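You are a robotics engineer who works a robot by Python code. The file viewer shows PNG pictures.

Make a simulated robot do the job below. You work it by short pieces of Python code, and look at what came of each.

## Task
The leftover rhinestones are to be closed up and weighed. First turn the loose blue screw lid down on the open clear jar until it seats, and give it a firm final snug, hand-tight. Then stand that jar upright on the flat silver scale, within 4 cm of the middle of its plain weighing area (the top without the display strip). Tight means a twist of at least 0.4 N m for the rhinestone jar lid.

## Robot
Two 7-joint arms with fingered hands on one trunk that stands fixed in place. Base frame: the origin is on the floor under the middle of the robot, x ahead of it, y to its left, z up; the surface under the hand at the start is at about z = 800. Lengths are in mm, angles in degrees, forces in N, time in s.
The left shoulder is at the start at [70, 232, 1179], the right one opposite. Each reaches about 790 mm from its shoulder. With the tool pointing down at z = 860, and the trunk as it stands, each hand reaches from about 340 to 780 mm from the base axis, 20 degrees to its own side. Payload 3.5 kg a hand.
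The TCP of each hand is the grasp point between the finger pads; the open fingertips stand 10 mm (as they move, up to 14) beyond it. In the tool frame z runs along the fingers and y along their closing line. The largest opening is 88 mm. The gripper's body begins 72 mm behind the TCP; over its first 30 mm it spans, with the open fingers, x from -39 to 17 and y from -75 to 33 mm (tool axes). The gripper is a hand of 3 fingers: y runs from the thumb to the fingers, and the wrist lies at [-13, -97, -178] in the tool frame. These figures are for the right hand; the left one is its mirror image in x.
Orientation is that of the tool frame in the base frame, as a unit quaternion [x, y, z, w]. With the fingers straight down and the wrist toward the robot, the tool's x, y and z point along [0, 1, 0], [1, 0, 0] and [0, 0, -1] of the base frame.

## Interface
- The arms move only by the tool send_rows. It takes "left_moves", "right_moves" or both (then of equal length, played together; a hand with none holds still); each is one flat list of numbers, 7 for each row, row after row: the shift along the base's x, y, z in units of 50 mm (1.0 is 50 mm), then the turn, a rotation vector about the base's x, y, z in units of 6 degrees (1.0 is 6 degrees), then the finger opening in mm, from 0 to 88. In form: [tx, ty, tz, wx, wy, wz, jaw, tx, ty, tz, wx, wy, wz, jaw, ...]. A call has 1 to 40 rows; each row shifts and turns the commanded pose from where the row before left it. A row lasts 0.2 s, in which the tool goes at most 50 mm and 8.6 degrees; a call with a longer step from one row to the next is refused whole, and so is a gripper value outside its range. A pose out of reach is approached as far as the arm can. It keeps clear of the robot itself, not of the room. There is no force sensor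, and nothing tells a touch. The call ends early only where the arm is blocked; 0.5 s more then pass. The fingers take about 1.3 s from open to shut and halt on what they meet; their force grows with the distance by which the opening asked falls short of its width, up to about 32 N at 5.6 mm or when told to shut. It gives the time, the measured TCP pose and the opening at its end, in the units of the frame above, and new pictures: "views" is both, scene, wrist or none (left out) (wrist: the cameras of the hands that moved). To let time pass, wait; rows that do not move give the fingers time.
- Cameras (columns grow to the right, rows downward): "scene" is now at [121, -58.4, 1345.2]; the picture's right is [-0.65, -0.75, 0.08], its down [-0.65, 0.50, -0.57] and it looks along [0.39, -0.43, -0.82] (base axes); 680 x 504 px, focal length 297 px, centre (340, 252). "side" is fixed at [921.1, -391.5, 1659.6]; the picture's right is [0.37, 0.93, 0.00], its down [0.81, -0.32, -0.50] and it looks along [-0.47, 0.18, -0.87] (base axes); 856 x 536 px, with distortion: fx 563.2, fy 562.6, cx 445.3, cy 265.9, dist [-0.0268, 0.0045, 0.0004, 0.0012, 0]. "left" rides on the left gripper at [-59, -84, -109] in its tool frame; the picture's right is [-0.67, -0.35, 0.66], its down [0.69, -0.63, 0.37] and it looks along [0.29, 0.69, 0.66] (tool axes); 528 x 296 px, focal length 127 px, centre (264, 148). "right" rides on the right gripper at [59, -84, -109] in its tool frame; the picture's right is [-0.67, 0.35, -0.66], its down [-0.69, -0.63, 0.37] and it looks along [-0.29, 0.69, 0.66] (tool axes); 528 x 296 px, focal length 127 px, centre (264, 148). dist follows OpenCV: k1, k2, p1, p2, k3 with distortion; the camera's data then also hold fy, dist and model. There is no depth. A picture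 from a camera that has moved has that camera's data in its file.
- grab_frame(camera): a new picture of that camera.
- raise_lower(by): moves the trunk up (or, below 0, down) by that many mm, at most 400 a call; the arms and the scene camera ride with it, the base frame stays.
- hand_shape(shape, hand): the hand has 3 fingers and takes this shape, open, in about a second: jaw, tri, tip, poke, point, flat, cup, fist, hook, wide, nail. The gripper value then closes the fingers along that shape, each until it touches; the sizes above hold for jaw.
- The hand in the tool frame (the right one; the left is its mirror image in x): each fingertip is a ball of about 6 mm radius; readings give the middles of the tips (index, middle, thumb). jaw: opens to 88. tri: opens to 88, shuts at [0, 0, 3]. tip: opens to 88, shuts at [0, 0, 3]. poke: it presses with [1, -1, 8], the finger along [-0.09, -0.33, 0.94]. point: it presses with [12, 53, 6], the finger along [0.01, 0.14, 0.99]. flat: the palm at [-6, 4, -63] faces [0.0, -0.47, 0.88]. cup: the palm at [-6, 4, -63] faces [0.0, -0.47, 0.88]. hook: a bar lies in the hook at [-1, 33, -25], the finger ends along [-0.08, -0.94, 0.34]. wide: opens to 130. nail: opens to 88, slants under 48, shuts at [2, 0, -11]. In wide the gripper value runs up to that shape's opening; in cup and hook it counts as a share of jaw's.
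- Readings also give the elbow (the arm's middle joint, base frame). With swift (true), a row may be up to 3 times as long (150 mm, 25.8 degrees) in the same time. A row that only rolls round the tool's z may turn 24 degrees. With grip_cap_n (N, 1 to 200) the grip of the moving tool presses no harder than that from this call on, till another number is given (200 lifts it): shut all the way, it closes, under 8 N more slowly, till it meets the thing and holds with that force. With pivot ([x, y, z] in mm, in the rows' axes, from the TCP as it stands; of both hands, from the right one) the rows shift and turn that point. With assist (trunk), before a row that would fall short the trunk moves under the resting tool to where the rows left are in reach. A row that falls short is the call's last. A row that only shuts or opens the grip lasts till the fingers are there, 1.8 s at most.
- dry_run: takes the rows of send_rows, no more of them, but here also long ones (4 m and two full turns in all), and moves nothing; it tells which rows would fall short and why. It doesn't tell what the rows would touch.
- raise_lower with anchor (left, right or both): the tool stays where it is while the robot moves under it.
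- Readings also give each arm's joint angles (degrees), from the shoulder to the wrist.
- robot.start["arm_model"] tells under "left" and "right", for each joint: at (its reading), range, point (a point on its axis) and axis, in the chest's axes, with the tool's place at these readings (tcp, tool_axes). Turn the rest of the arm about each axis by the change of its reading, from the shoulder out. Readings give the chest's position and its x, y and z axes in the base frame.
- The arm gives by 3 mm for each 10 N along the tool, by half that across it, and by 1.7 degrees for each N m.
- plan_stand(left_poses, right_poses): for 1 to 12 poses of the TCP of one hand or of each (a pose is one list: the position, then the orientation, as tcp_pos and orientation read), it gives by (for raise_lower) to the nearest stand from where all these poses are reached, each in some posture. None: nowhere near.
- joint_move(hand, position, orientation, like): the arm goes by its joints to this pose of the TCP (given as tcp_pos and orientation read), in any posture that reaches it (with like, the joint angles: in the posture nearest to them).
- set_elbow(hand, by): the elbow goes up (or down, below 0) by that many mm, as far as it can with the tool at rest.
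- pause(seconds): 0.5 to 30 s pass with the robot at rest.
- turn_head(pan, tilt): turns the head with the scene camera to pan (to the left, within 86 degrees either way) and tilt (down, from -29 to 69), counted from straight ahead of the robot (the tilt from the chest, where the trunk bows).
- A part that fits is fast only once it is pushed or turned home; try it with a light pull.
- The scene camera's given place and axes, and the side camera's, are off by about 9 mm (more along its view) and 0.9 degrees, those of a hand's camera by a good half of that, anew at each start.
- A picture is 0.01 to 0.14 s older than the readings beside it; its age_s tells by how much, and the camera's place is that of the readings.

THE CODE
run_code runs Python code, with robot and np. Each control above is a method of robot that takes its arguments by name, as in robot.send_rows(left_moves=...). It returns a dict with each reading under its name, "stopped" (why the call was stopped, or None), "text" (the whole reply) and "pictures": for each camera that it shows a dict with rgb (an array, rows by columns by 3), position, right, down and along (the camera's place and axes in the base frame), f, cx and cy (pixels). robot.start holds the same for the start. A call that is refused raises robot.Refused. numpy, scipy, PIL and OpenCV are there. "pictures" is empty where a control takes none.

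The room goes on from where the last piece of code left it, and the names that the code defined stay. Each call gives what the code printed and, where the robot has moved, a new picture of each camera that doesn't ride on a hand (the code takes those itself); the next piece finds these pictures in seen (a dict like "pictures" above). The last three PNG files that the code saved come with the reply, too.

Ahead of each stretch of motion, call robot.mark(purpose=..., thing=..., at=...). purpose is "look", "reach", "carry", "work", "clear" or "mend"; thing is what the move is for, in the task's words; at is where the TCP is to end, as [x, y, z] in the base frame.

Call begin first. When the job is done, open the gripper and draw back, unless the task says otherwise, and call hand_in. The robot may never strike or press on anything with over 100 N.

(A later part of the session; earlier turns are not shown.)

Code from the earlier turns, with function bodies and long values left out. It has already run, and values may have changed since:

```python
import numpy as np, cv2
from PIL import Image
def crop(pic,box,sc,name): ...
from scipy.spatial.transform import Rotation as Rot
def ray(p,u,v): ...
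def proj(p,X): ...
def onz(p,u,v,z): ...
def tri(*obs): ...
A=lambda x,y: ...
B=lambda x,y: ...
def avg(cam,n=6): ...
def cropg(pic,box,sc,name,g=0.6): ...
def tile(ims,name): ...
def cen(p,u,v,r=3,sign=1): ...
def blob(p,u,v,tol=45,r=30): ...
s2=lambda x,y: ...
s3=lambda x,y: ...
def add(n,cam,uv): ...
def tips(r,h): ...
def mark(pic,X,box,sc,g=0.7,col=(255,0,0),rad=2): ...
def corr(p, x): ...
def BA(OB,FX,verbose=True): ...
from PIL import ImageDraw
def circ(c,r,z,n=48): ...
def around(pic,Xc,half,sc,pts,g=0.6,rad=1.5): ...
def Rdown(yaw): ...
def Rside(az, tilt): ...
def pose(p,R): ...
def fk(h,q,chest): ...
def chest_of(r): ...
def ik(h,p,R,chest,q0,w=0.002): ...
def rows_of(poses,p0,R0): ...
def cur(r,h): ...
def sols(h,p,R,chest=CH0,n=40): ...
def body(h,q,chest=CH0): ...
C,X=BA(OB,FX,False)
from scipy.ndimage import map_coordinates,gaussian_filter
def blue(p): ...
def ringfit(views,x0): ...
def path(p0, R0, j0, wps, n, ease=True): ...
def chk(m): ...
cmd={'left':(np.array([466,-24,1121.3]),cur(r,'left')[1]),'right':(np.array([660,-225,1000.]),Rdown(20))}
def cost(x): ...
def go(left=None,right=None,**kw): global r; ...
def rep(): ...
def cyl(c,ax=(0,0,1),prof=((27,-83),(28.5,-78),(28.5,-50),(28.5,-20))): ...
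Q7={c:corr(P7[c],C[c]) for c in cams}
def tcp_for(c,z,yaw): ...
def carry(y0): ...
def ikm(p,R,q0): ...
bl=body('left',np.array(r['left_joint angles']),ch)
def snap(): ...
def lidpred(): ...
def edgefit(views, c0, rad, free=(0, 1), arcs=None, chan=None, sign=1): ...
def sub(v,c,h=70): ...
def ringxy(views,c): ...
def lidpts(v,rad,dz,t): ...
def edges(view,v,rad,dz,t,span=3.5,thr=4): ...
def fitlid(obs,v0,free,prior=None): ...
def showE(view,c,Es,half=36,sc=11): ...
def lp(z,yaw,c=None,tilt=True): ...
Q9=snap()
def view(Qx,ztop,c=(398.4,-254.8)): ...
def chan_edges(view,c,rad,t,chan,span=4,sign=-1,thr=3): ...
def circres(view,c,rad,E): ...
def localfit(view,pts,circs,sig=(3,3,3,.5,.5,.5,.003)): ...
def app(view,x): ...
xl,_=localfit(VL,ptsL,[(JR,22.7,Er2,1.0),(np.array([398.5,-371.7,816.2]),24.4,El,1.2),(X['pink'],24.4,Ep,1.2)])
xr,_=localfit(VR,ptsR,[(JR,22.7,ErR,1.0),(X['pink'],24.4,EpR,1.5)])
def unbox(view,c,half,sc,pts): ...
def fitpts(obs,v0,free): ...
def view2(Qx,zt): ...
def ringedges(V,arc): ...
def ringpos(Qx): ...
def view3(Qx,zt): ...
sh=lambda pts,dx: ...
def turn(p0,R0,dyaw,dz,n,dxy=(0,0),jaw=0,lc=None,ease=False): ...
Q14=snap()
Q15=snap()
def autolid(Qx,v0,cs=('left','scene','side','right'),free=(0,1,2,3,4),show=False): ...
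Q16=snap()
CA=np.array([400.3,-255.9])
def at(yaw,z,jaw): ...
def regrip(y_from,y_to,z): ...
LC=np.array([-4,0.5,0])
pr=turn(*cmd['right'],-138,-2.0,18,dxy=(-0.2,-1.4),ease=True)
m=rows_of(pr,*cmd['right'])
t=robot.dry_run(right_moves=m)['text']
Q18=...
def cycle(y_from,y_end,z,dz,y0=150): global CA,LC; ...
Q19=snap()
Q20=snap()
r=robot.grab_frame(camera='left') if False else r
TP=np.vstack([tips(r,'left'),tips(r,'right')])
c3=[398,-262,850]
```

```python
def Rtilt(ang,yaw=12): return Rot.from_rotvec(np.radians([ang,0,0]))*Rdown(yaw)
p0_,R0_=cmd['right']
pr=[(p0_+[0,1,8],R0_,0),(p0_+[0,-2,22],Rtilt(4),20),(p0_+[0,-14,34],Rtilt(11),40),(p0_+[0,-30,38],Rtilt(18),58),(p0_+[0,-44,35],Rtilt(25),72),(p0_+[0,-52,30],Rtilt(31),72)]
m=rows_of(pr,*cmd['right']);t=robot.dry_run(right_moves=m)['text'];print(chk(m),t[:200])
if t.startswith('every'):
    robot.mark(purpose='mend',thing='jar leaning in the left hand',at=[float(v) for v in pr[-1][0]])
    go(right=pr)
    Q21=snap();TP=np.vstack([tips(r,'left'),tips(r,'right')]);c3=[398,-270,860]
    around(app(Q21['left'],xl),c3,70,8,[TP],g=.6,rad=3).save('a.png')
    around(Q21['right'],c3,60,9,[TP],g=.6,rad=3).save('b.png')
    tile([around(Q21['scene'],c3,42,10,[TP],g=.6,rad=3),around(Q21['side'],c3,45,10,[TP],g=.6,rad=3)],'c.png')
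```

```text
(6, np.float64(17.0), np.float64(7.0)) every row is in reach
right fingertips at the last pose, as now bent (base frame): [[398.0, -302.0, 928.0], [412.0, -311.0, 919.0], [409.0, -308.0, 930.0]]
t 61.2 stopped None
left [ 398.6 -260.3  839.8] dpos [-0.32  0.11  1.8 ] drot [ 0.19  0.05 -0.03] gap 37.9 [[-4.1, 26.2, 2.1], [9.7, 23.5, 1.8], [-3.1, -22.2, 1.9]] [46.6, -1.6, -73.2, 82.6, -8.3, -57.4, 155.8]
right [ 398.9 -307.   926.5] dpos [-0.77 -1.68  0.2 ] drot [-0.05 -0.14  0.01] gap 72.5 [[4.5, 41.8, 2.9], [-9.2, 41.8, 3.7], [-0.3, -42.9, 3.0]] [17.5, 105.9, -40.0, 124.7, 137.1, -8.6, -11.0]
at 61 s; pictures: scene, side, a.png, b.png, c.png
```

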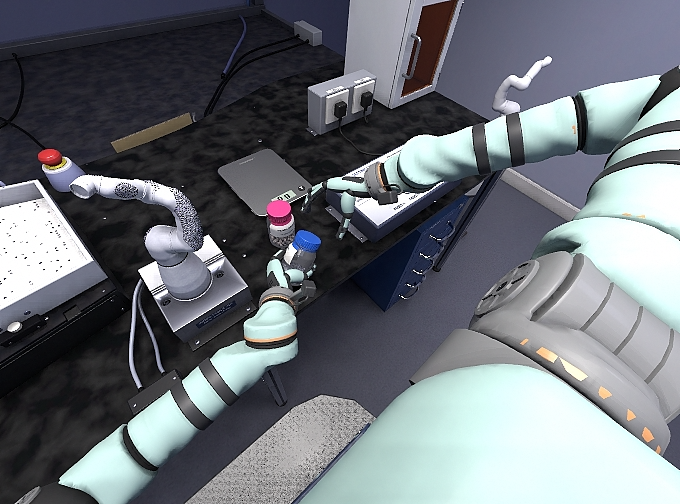

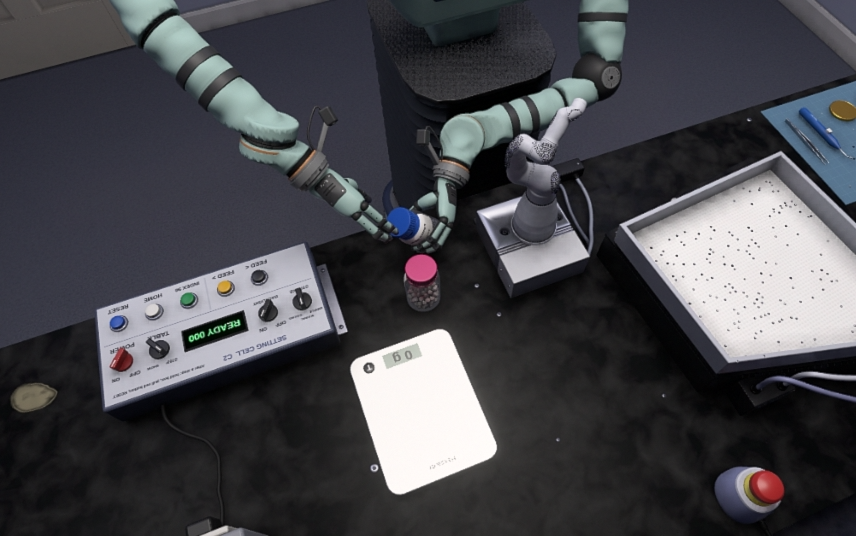

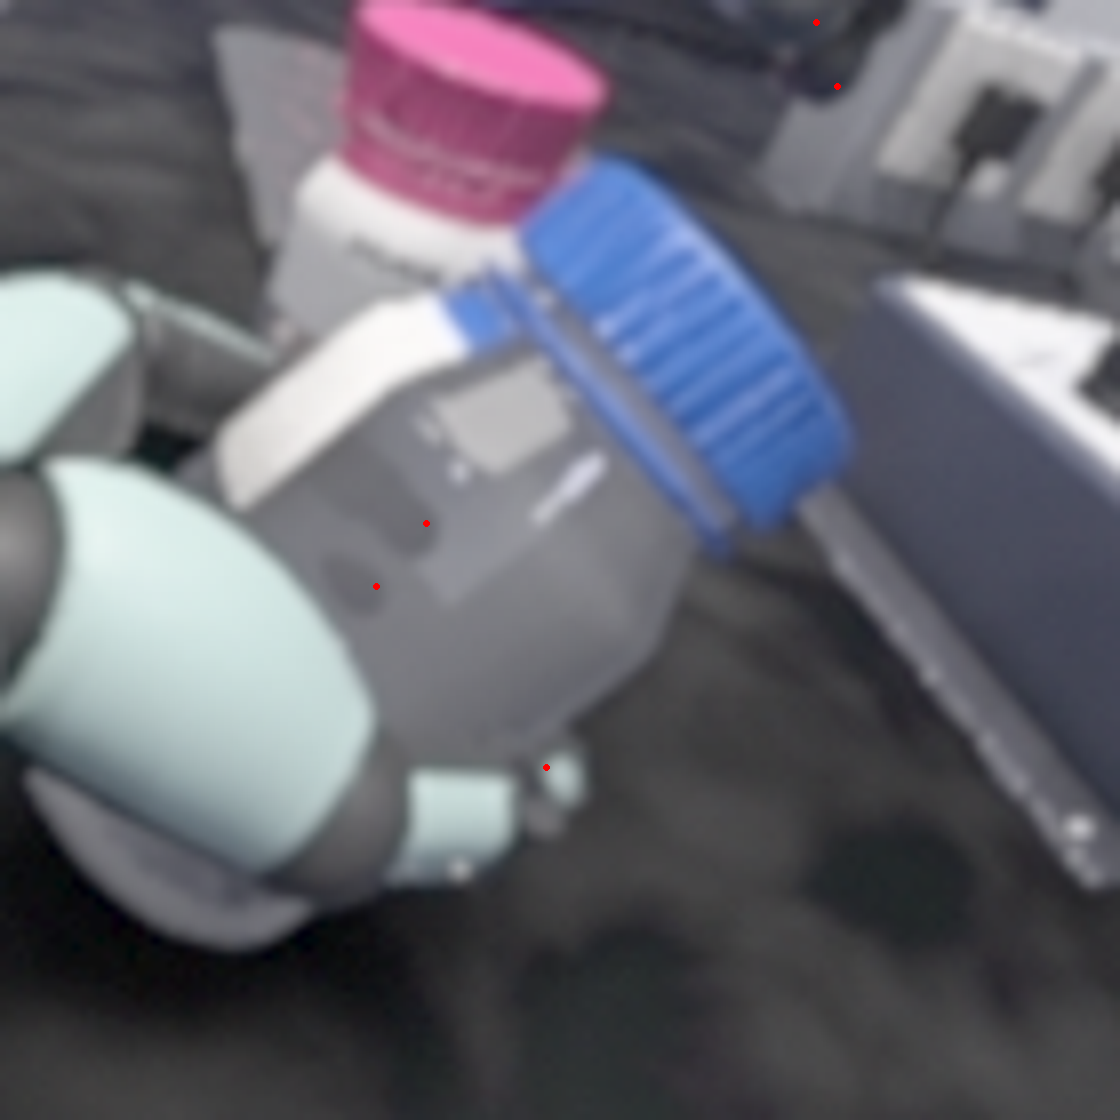

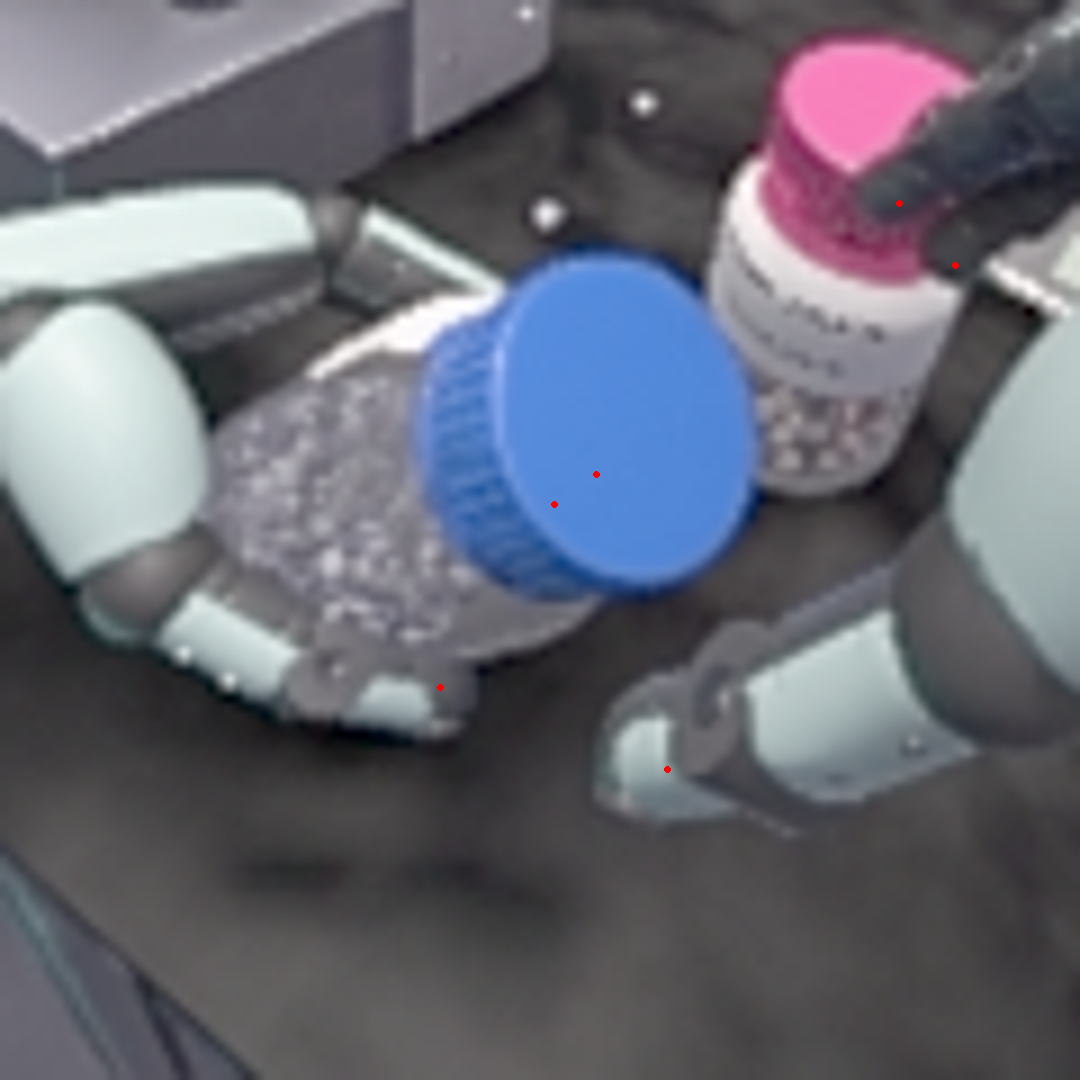

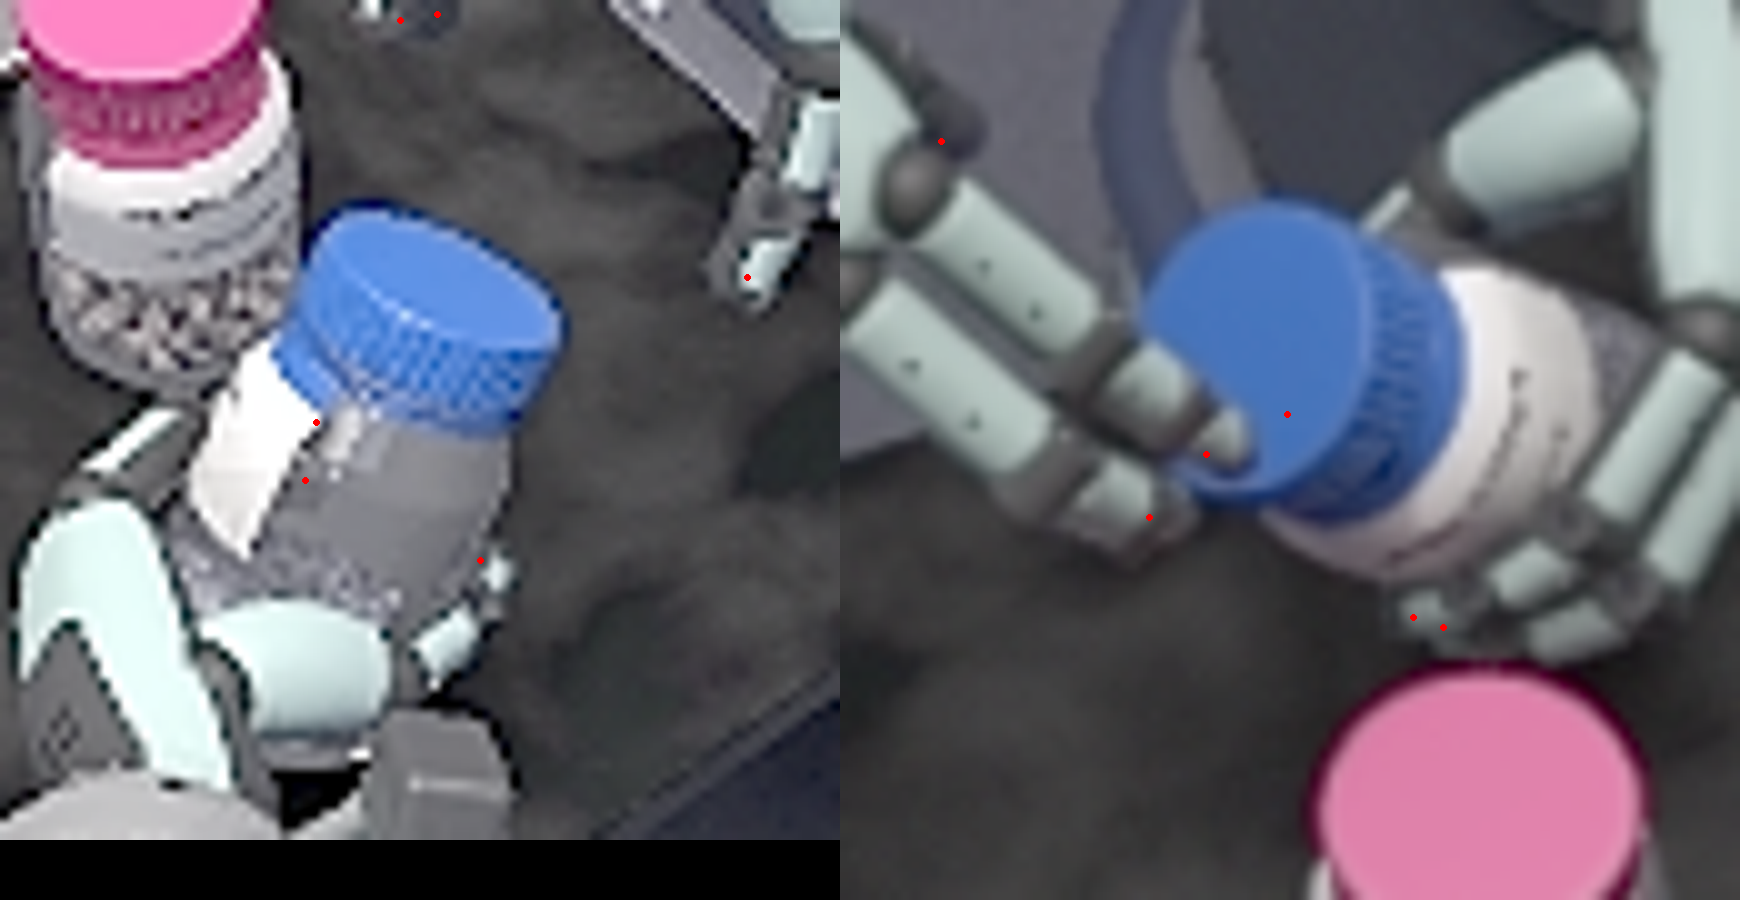

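```python
Vl=app(Q21['left'],xl)
obs=[(Vl,0,unbox(Vl,c3,70,8,[(620,160),(690,215),(770,310),(850,430)]),.8),
(Vl,-1,unbox(Vl,c3,70,8,[(520,235),(600,345),(690,460),(770,530)]),1.0),
(Q21['right'],0,unbox(Q21['right'],c3,60,9,[(495,380),(520,290),(600,252),(690,300),(757,430),(720,545),(640,587),(540,520)]),1.5),
(Q21['scene'],0,unbox(Q21['scene'],c3,42,10,[(335,235),(370,207),(470,235),(560,310),(520,350),(420,315)]),.5),
(Q21['side'],0,unbox(Q21['side'],c3,45,10,sh([(1270,200),(1350,240),(1368,320),(1330,440),(1250,495),(1145,310),(1190,235)],840)),.5)]
v,res,sdv=fitpts(obs,[400,-275,895,30,3,24.4,14.0],(0,1,2,3,4));print(v,res,sdv)
vr,res,sdv=fitpts(obs[2:3],v,(0,1,2,3,4));print('right only',vr,res)
Rj=Rot.from_rotvec(np.radians([v[3],v[4],0]));axj=Rj.apply([0,0,1]);print(axj)
def jarpts(top,ax):
    R=Rot.align_vectors([ax],[[0,0,1]])[0]
    return [R.apply(circ((0,0),rr,z,40))+np.array(top) for rr,z in ((24.4,0),(24.4,-14),(22.7,-18.5),(28.5,-36),(28.5,-96),(27,-101.5))]
pj=jarpts(v[:3],axj);print('foot',v[:3]-101.5*axj,'lowest',pj[-1][pj[-1][:,2].argmin()])
tile([around(Vl,c3,70,6,pj,g=.6,rad=2),around(Q21['right'],c3,60,7,pj,g=.6,rad=2)],'a.png')
tile([around(Q21['scene'],c3,42,10,pj,g=.6,rad=2),around(Q21['side'],c3,45,10,pj,g=.6,rad=2)],'c.png')
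```

```text
[ 402.05 -277.32  900.69   35.62    4.06   24.4    14.  ] [-0.1  0.3  0.7  0.9 -1.2 -0.8 -1.  -0.5 -0.7  0.3  0.3 -0.5  0.1 -0.1
 -0.1 -1.1 -0.8  0.3  0.7  0.8 -0.6 -1.2  1.1  1.1 -0.6 -0.3  0.1 -0.6
  0.6] [0.47 0.43 0.43 1.2  1.1 ]
right only [ 400.79 -278.34  903.94   35.41   10.47   24.4    14.  ] [-0.1  0.1  0.  -0.2  0.4 -0.3  0.2 -0.1]
[ 0.07 -0.58  0.81]
foot [ 395.31 -218.26  818.42] lowest [ 398.95 -239.85  802.62]
at 61 s; pictures: a.png, c.png
```

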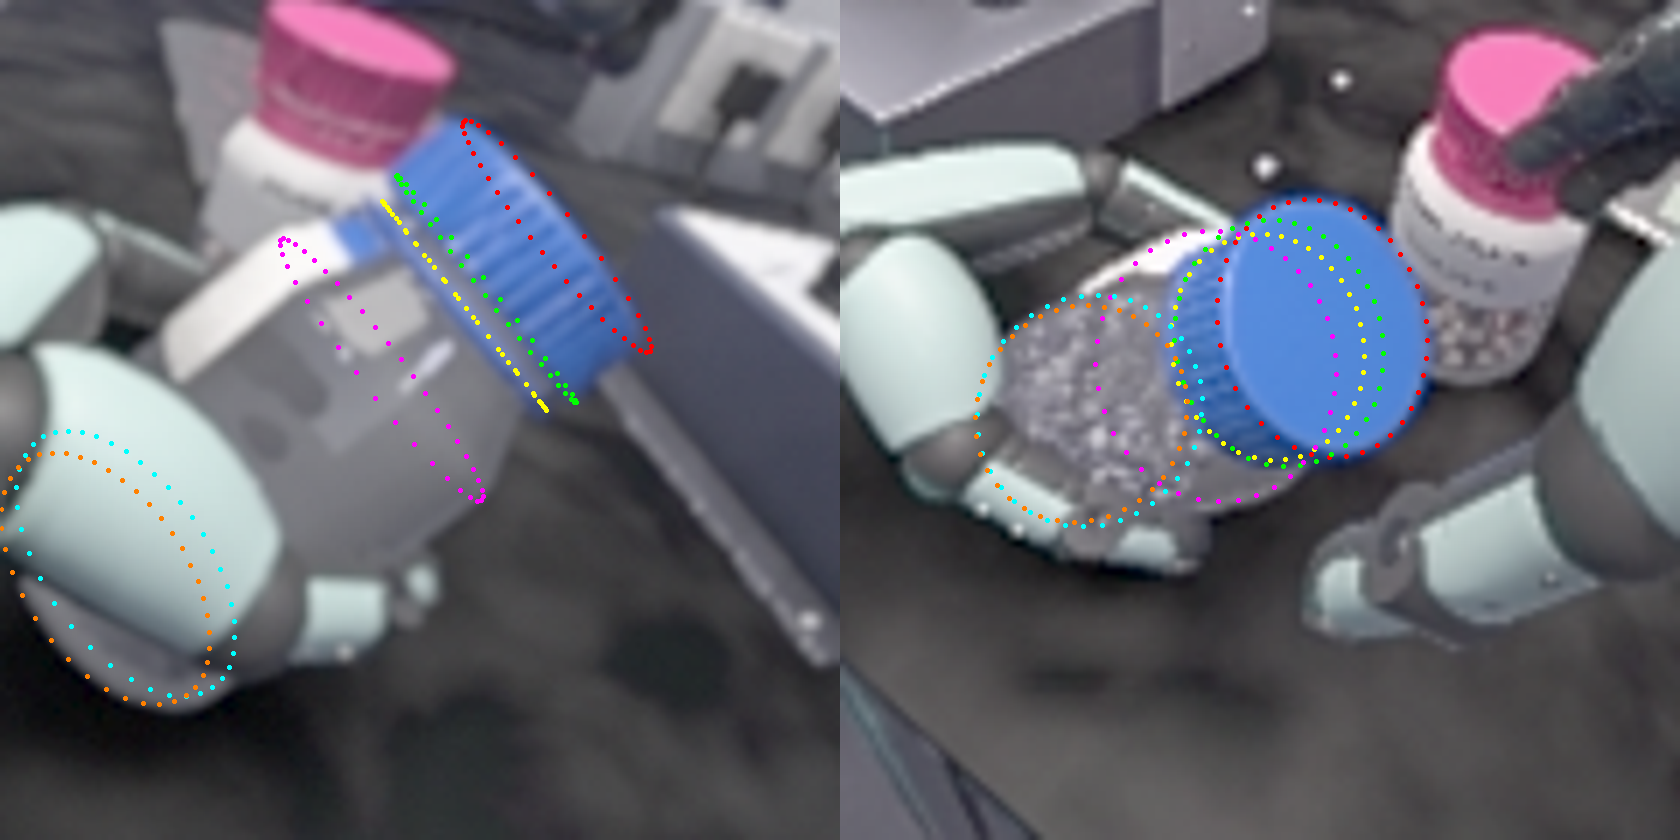

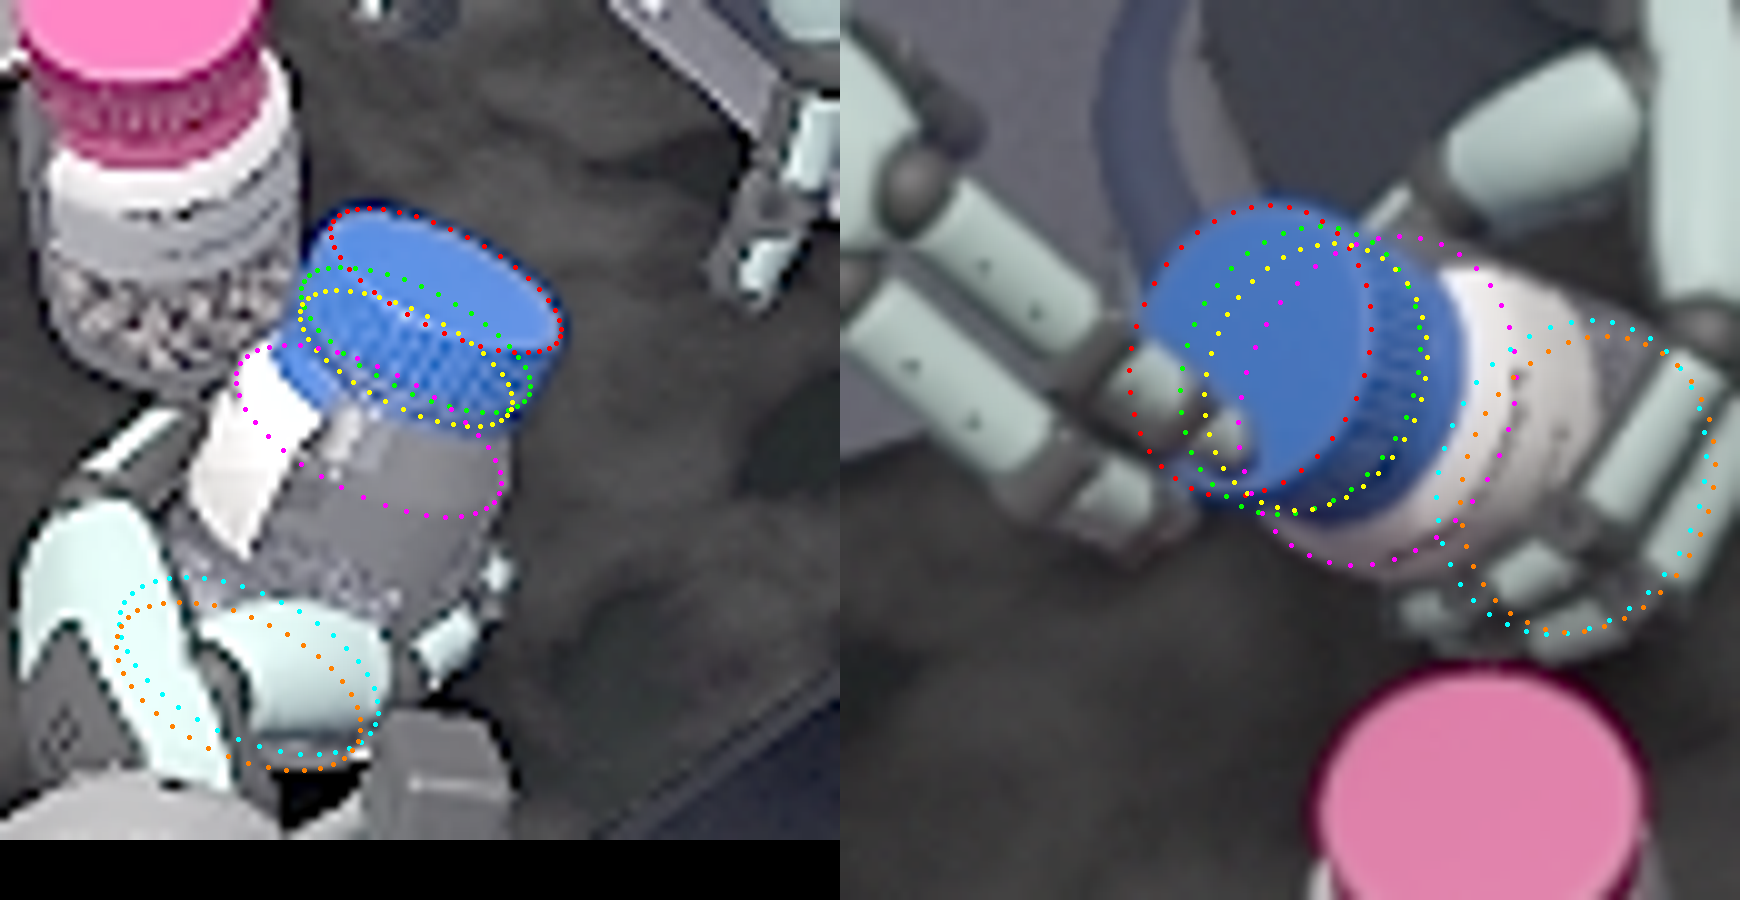

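```python
PLf=app(corr(avg('left',12),C['left']),xl)
def unwrap(V,top,ax,rad=24.4,span=70,zr=(4,-28),sc=16):
    ax=np.array(ax,float);d=V['position']-top;e1=d-ax*(d@ax);e1/=np.linalg.norm(e1);e2=np.cross(ax,e1)
    th=np.radians(np.linspace(-span,span,int(2*span/57.3*rad*sc*.7)));zs=np.arange(zr[0],zr[1],-1/sc)
    P=top+rad*(np.cos(th)[None,:,None]*e1+np.sin(th)[None,:,None]*e2)+zs[:,None,None]*ax
    uv=proj(V,P.reshape(-1,3));a=V['rgb'].astype(float)
    im=np.stack([map_coordinates(a[...,k],[uv[:,1],uv[:,0]],order=3) for k in range(3)],1).reshape(len(zs),len(th),3)
    im=Image.fromarray((255*(np.clip(im,0,255)/255)**.7).astype(np.uint8));dd=ImageDraw.Draw(im)
    for z in range(zr[0],zr[1],-2): y=(zr[0]-z)*sc;dd.line((0,y,12,y),fill=(255,255,0));dd.text((14,y-5),str(z),fill=(255,255,0))
    return im
tile([unwrap(PLf,v[:3],axj),unwrap(PLf,X['pink'],[0,0,1])],'a.png')
tile([unwrap(app(Q18['left'],xl),np.array([398.17,-255.94,903.97]),[0,0,1]),unwrap(app(Q16['left'],xl),np.array([397.04,-254.53,904.72]),[0,0,1])],'b.png')
tile([unwrap(app(Q15['left'],xl),np.array([399.43,-255.48,906.13]),[0,0,1]),unwrap(app(Q9['right'],xr),X['pink'],[0,0,1])],'c.png')
```

```text
at 61 s; pictures: a.png, b.png, c.png
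```

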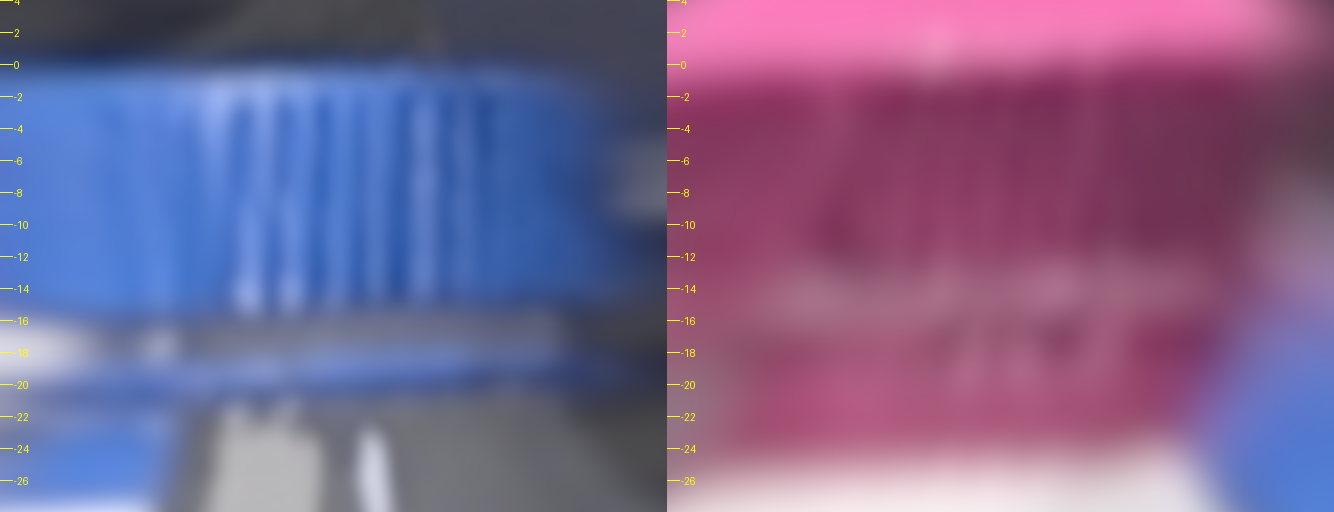

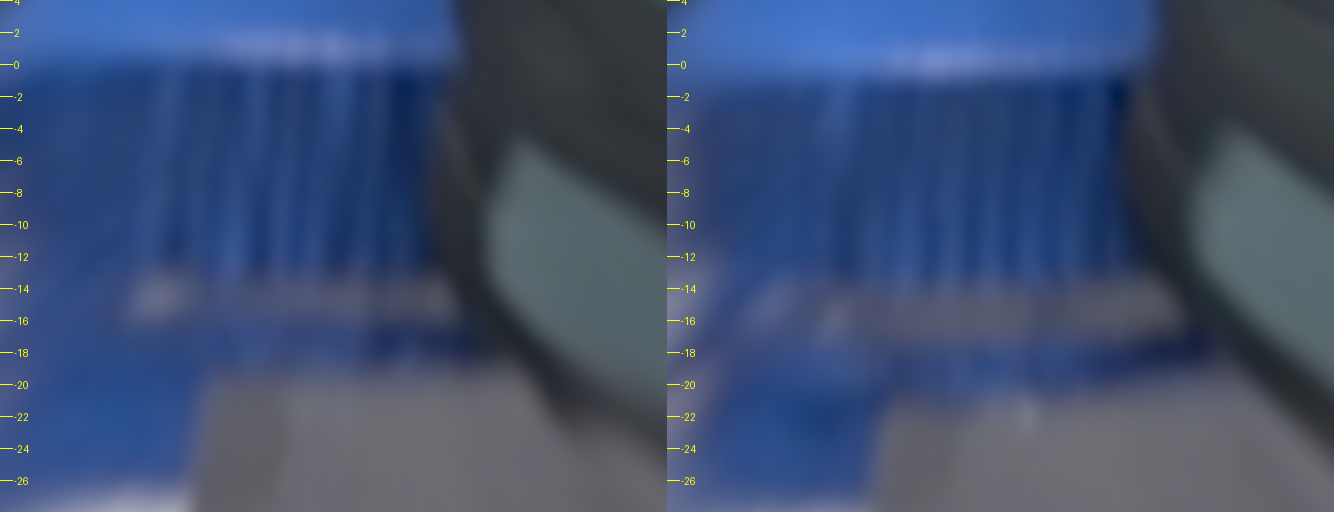

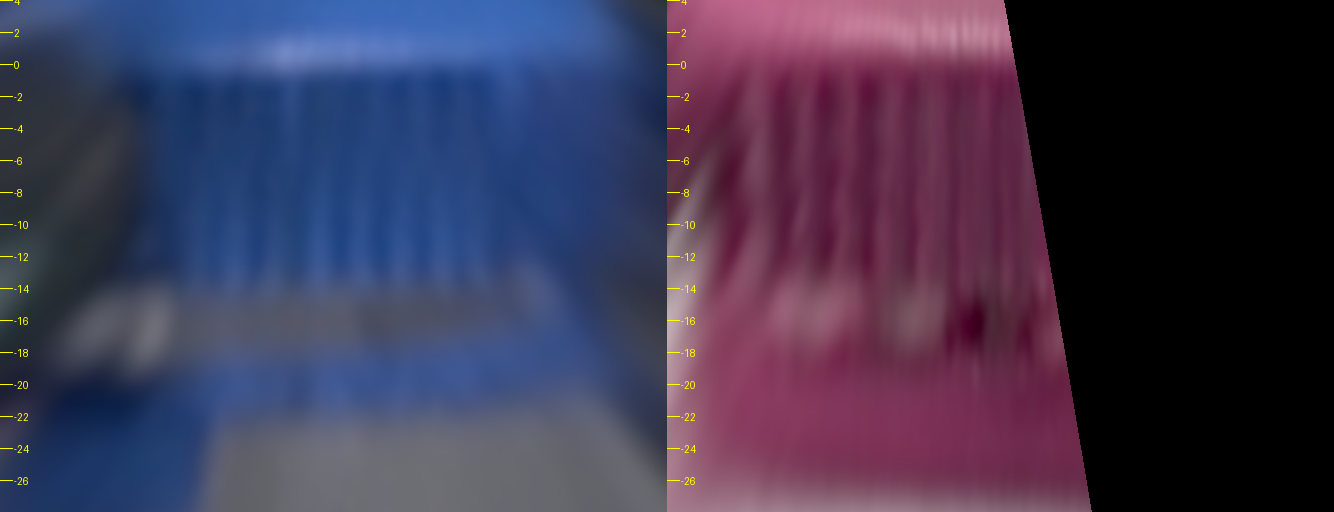

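```python
TOP=v[:3].copy();AX=axj.copy()
RA=Rot.align_vectors([AX],[[0,0,1]])[0]
BIAS=np.array([-1.6,0.5,0])   # camera minus arm reading
def atj(yaw,depth,jaw,lc=(-0.5,-0.3)):
    R=RA*Rdown(yaw);return (TOP-BIAS-AX*depth-R.apply([lc[0],lc[1],0]),R,jaw)
ch=chest_of(r);q=np.array(r['right_joint angles'])
BOX=np.array([[x,y,860] for x in range(358,540,20) for y in range(-432,-700,-20)],float)
for ys in [np.arange(10,121,10),np.arange(10,-61,-10)]:
    q=np.array(r['right_joint angles'])
    for y in ys:
        p_,R_,_=atj(y,6,0);q,e=ikm(p_,R_,q);b=body('right',q,ch)
        print(y,q.round(0),round(e,1),'elb',b[7].round(0),'wrist',b[-1].round(0),'box',np.linalg.norm(b[:,None]-BOX[None],axis=2).min().round(),'cam-left',np.linalg.norm(b[5]-bl,axis=1).min().round())
for y in [-10,10,30,50,70]:
    n=max(4,int(abs(y-12)/7)+2)
    pr=path(*cmd['right'],72,[atj(y,-18,70),atj(y,6,66)],n+2)+[atj(yy,6,0) for yy in np.arange(y-8,y-65,-8)]
    print(y,n+2,robot.dry_run(right_moves=rows_of(pr,*cmd['right']))['text'].split('\n')[0][:200])
```

```text
10 [ 33.  97. -57. 122. 116. -10.  13.] 0.0 elb [ 118. -535. 1183.] wrist [ 322. -403. 1029.] box 142.0 cam-left 127.0
20 [ 14.  90. -34. 118. 133. -20. -11.] 0.0 elb [ 100. -539. 1144.] wrist [ 328. -416. 1020.] box 133.0 cam-left 133.0
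30 [  8.  84. -24. 113. 141. -31. -24.] 0.0 elb [  90. -537. 1110.] wrist [ 336. -427. 1011.] box 126.0 cam-left 141.0
40 [  7.  77. -19. 109. 145. -43. -32.] 0.0 elb [  87. -531. 1079.] wrist [ 348. -437. 1003.] box 119.0 cam-left 151.0
50 [  7.  71. -14. 105. 147. -56. -37.] 0.0 elb [  88. -521. 1049.] wrist [ 361. -445.  996.] box 112.0 cam-left 163.0
60 [  9.  64. -11. 100. 149. -69. -40.] 0.0 elb [  95. -507. 1021.] wrist [ 376. -452.  990.] box 107.0 cam-left 167.0
70 [ 12.  58.  -7.  96. 151. -82. -42.] 0.0 elb [ 107. -492.  997.] wrist [ 392. -455.  986.] box 103.0 cam-left 167.0
80 [ 15.  53.  -4.  92. 153. -96. -43.] 0.0 elb [ 122. -475.  978.] wrist [ 408. -457.  984.] box 96.0 cam-left 169.0
90 [  18.   49.   -2.   88.  157. -109.  -43.] 0.0 elb [ 138. -460.  966.] wrist [ 425. -456.  983.] box 84.0 cam-left 172.0
100 [  22.   46.   -2.   84.  161. -121.  -44.] 0.0 elb [ 155. -449.  962.] wrist [ 442. -453.  984.] box 76.0 cam-left 175.0
110 [  24.   45.   -1.   83.  164. -130.  -45.] 5.0 elb [ 167. -440.  959.] wrist [ 453. -445.  989.] box 71.0 cam-left 177.0
120 [  26.   48.   -6.   84.  164. -129.  -54.] 15.3 elb [ 173. -449.  972.] wrist [ 459. -434.  998.] box 72.0 cam-left 178.0
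10 [ 33.  97. -57. 122. 116. -10.  13.] 0.0 elb [ 118. -535. 1183.] wrist [ 322. -403. 1029.] box 142.0 cam-left 127.0
0 [ 27.  96. -48. 125.  81. -19.  60.] 0.0 elb [ 113. -536. 1176.] wrist [ 318. -390. 1039.] box 149.0 cam-left 124.0
-10 [ 26.  95. -44. 127.  72. -29.  83.] 0.0 elb [ 114. -536. 1172.] wrist [ 318. -376. 1049.] box 141.0 cam-left 124.0
-20 [ 27.  94. -43. 129.  72. -40.  98.] 0.0 elb [ 119. -536. 1167.] wrist [ 321. -362. 1059.] box 133.0 cam-left 127.0
-30 [ 31.  92. -43. 129.  76. -51. 111.] 0.0 elb [ 127. -534. 1162.] wrist [ 326. -349. 1068.] box 126.0 cam-left 134.0
-40 [ 35.  90. -44. 129.  81. -62. 122.] 0.0 elb [ 139. -531. 1156.] wrist [ 335. -337. 1076.] box 120.0 cam-left 143.0
-50 [ 39.  88. -46. 129.  87. -72. 133.] 0.0 elb [ 152. -527. 1151.] wrist [ 345. -326. 1083.] box 114.0 cam-left 153.0
-60 [ 44.  85. -49. 127.  94. -82. 144.] 0.0 elb [ 167. -522. 1148.] wrist [ 358. -316. 1089.] box 110.0 cam-left 164.0
-10 7 every row is in reach
10 6 every row is in reach
30 6 every row is in reach
50 9 every row is in reach
70 12 every row is in reach
at 61 s; pictures: scene, side
```

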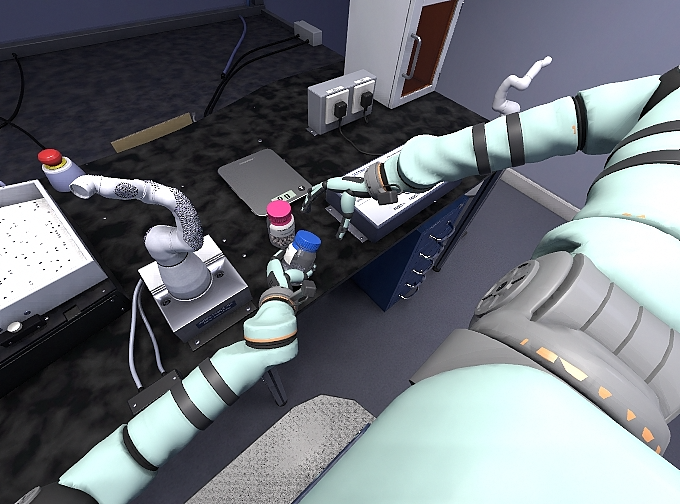

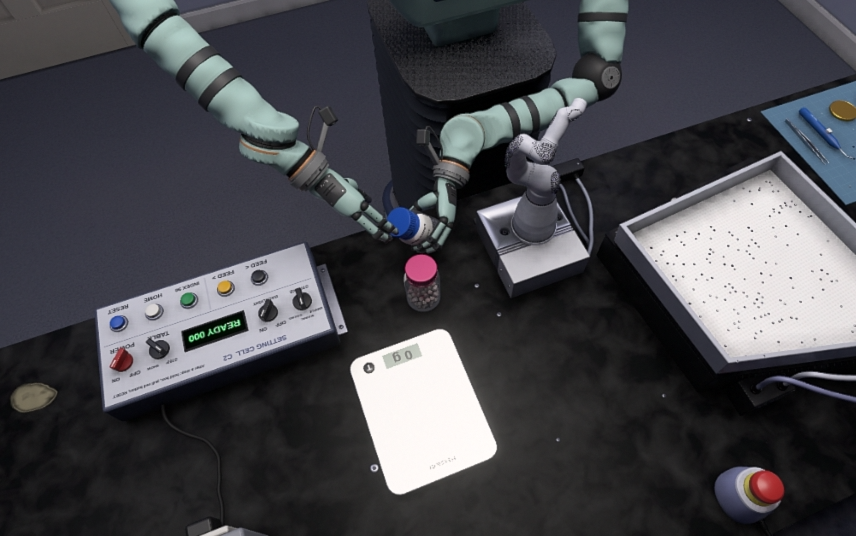

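```python
YG=65
pr=path(*cmd['right'],72,[atj(52,-20,72),atj(YG,-8,70),atj(YG,6,66)],12)
m=rows_of(pr,*cmd['right']);t=robot.dry_run(right_moves=m)['text'];print(chk(m),t[:200])
if t.startswith('every'):
    robot.mark(purpose='reach',thing='blue screw lid',at=[float(v) for v in pr[-1][0]])
    go(right=pr)
def show_tilt(Qx,top,ax):
    TP=np.vstack([tips(r,'left'),tips(r,'right')]);pj=jarpts(top,ax)[:2]+[TP];c3=top-20*ax
    tile([around(app(Qx['left'],xl),c3,56,8,pj,g=.6,rad=2),around(Qx['right'],top,44,10,pj,g=.6,rad=2)],'a.png')
    tile([around(Qx['scene'],c3,32,12,pj,g=.6,rad=2),around(Qx['side'],c3,34,12,pj,g=.6,rad=2)],'c.png')
def lid_in_tool(Qx,v0):
    vv=autolid(Qx,v0,cs=('right',),free=(0,1));p,R=cur(r,'right');return R.inv().apply(vv[:3]-p)
Q22=snap();show_tilt(Q22,TOP,AX)
p,R=cur(r,'right');print('lid top in tool',R.inv().apply(TOP-p))
```

```text
(12, np.float64(8.7), np.float64(5.6)) every row is in reach
right fingertips at the last pose, as now bent (base frame): [[417.0, -240.0, 916.0], [429.0, -244.0, 911.0], [384.0, -305.0, 872.0]]
t 64.1 stopped None
left [ 398.5 -260.5  839.8] dpos [-0.42 -0.09  1.8 ] drot [ 0.2  -0.09  0.05] gap 38.2 [[-3.7, 24.7, 2.2], [9.1, 23.9, 2.0], [-0.2, -21.0, 0.9]] [46.9, -1.5, -73.3, 83.1, -7.9, -58.0, 155.8]
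right [ 404.  -275.4  897. ] dpos [ 1.07 -1.46  0.87] drot [ 0.16 -0.28 -0.1 ] gap 66.7 [[5.1, 38.4, 3.9], [-9.1, 39.2, 3.3], [0.2, -39.6, 3.1]] [9.9, 63.4, -9.5, 99.3, 151.2, -73.3, -42.4]
lid top in tool [ 2.24 -0.43 -3.99]
at 64 s; pictures: scene, side, a.png, c.png
```

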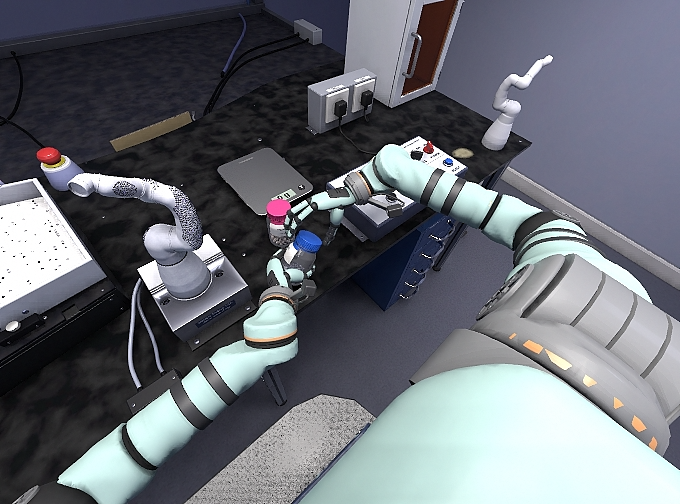

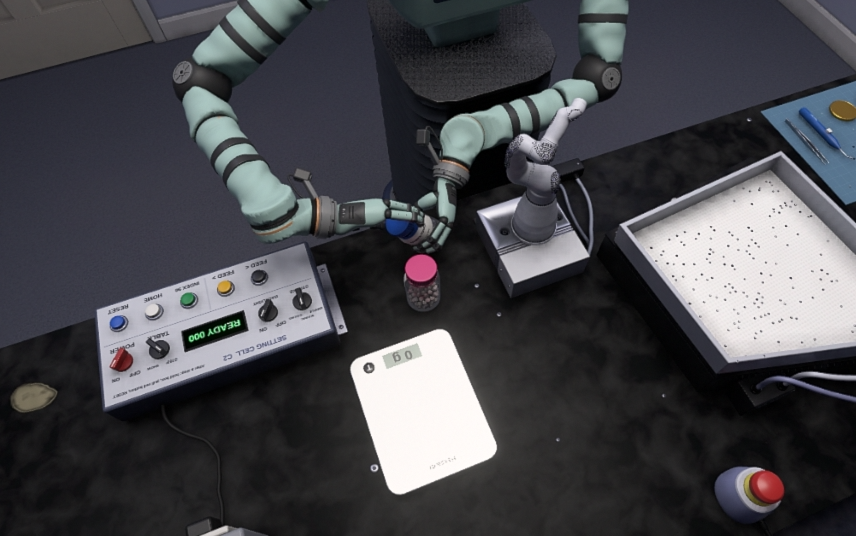

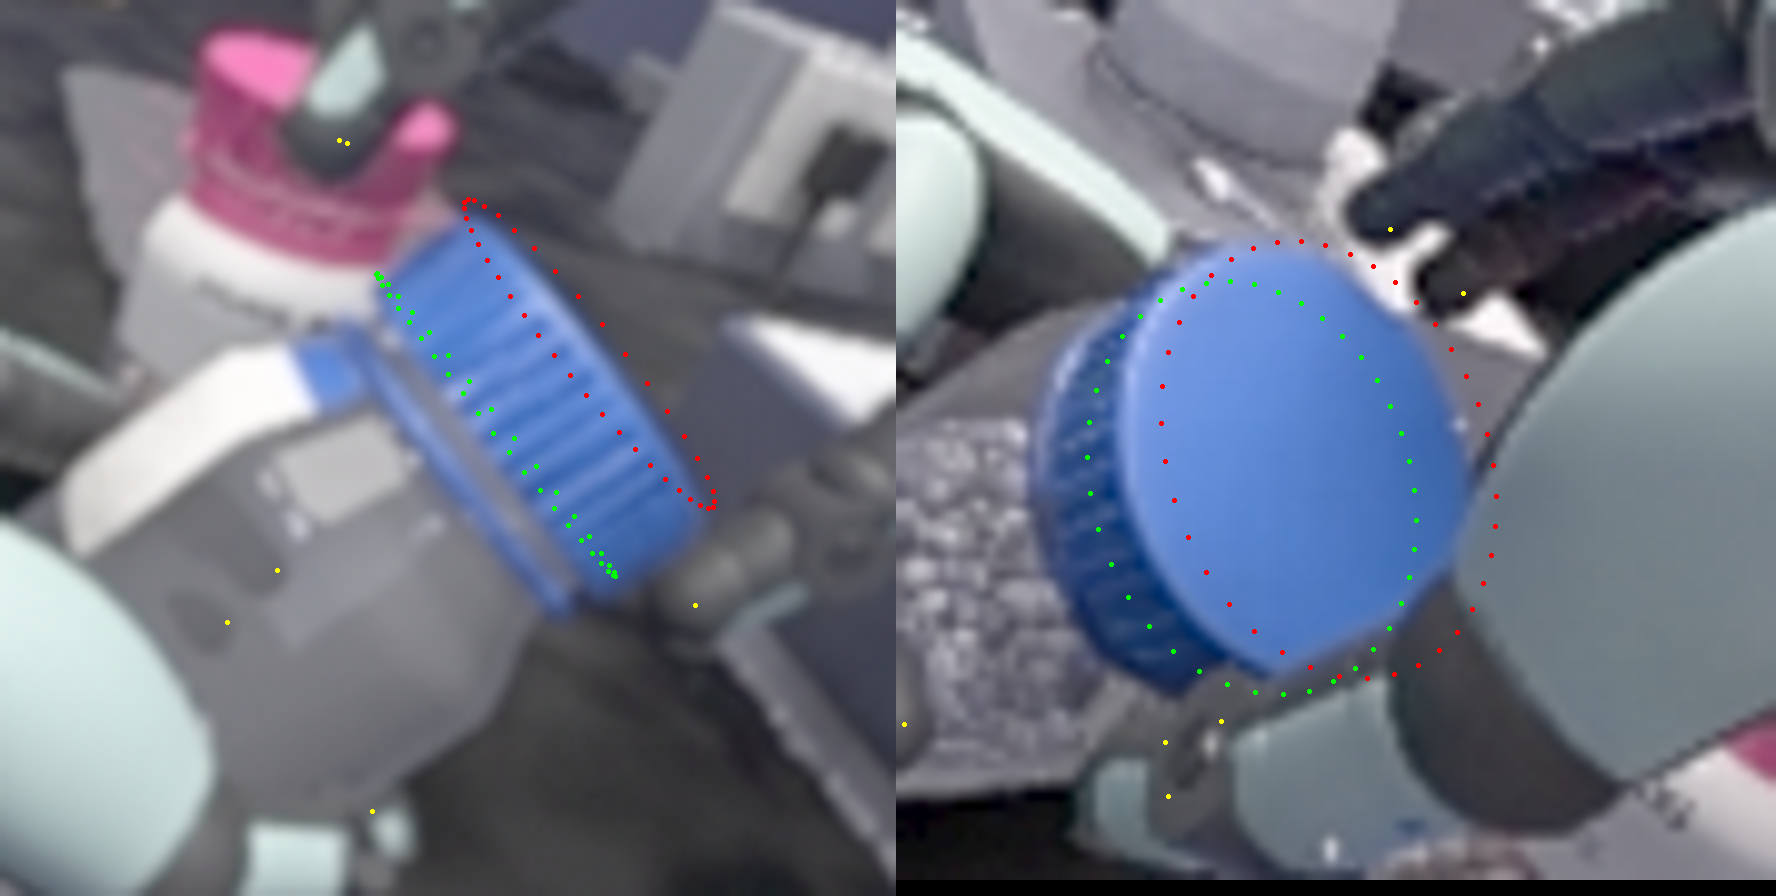

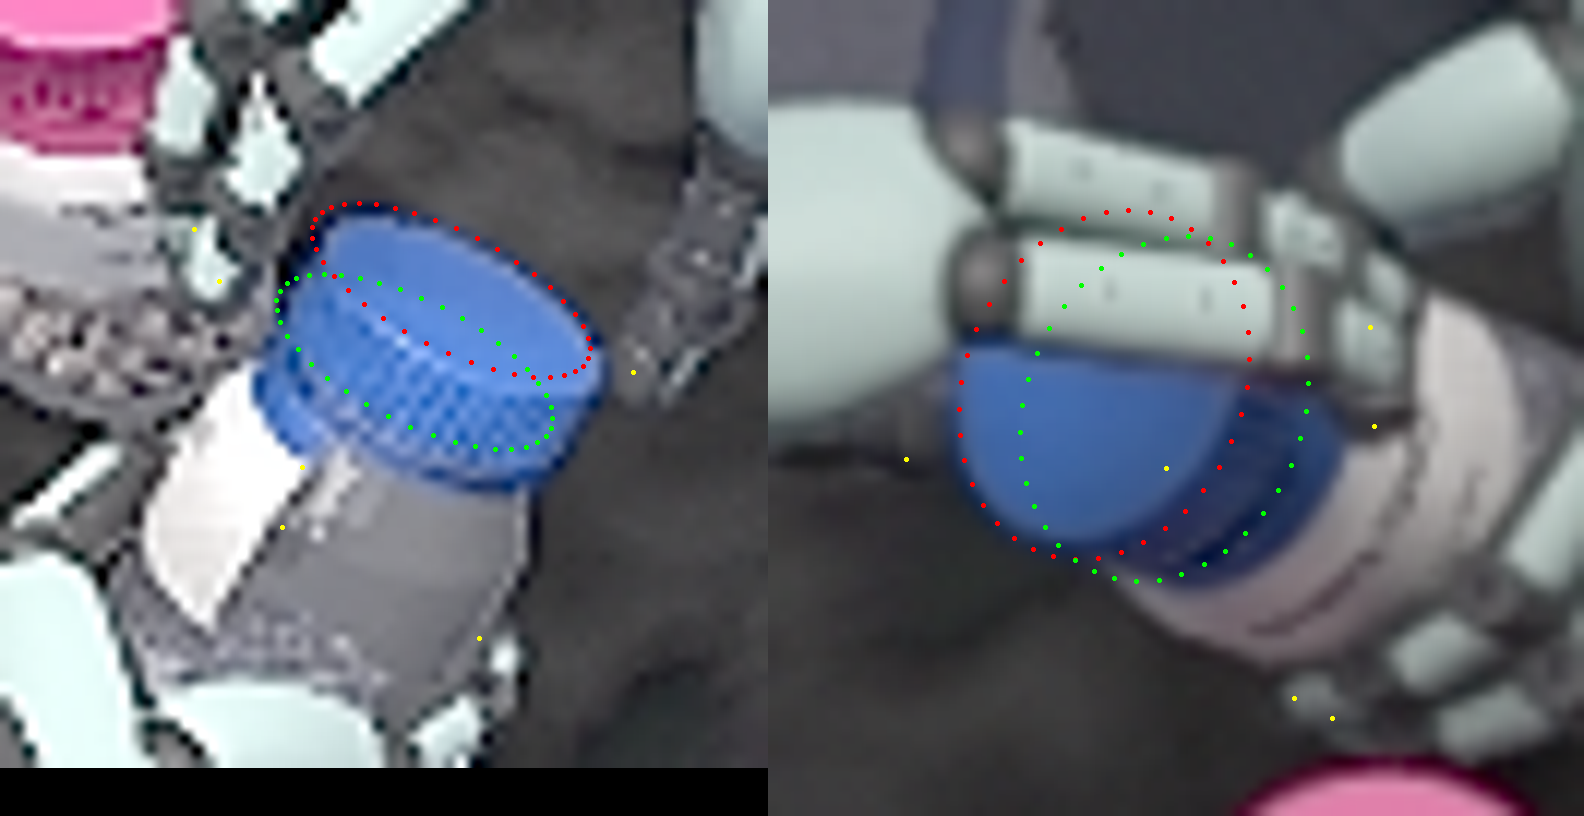

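```python
v0=np.r_[TOP+[-2.5,-1,-1.5],v[3:]]
v22=autolid(Q22,v0,cs=('left','scene','side','right'),show=True);print(v22)
v22b=autolid(Q22,v22,cs=('left','scene','side'));print(v22b)
def toolpose(Qx):
    # tool frame from the right camera's own pose
    V=Qx['right'];Mc=np.stack([V['right'],V['down'],V['along']],1);return V['position'],Mc
p,R=cur(r,'right');o,Mc=toolpose(Q22);Rct=R.as_matrix().T@Mc;tct=R.inv().apply(o-p)
def intool(Qx,vv,free=(0,1,2)):
    o,Mc=toolpose(Qx);Rt=Mc@Rct.T;pt=o-Rt@tct
    w=autolid(Qx,vv,cs=('right',),free=free);return (Rt.T@(vv[:3]-pt)).round(1),(Rt.T@(w[:3]-pt)).round(1)
for nm,Qx,vv in [('Q7',Q7,[398.5,-371.8,816.2,0,0,24.4,14]),('Q14',Q14,[398.05,-256.18,908.48,-.5,-1.6,24.4,14]),('Q15',Q15,[399.43,-255.48,906.13,1,-1,24.4,14]),('Q16',Q16,[397.04,-254.53,904.72,-.85,-1,24.4,14]),('Q18',Q18,[398.17,-255.94,903.97,1.15,-.9,24.4,14]),('Q22',Q22,v22)]:
    print(nm,intool(Qx,np.array(vv,float)))
```

```text
[ 398.59 -276.66  899.81   34.99    1.     24.4    14.  ]
[ 398.62 -276.59  899.94   34.74    0.98   24.4    14.  ]
Q7 (array([ 2., -2., -4.]), array([-0.4,  2. ,  0.1]))
Q14 (array([-1.1,  0.5, -4.1]), array([ 1. , -1.6, -6.4]))
Q15 (array([-0.8,  0.7, -5.7]), array([-2.8,  6.1,  1.9]))
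Q16 (array([ 1.2, -1.2, -6.2]), array([-0.6,  4.7,  0.1]))
Q18 (array([-1.5, -0.6, -8.3]), array([-4. ,  4.1, -2.4]))
Q22 (array([ 5.3, -1.9, -2.7]), array([ 4.6, -1.2, -0.8]))
at 64 s; pictures: b.png
```

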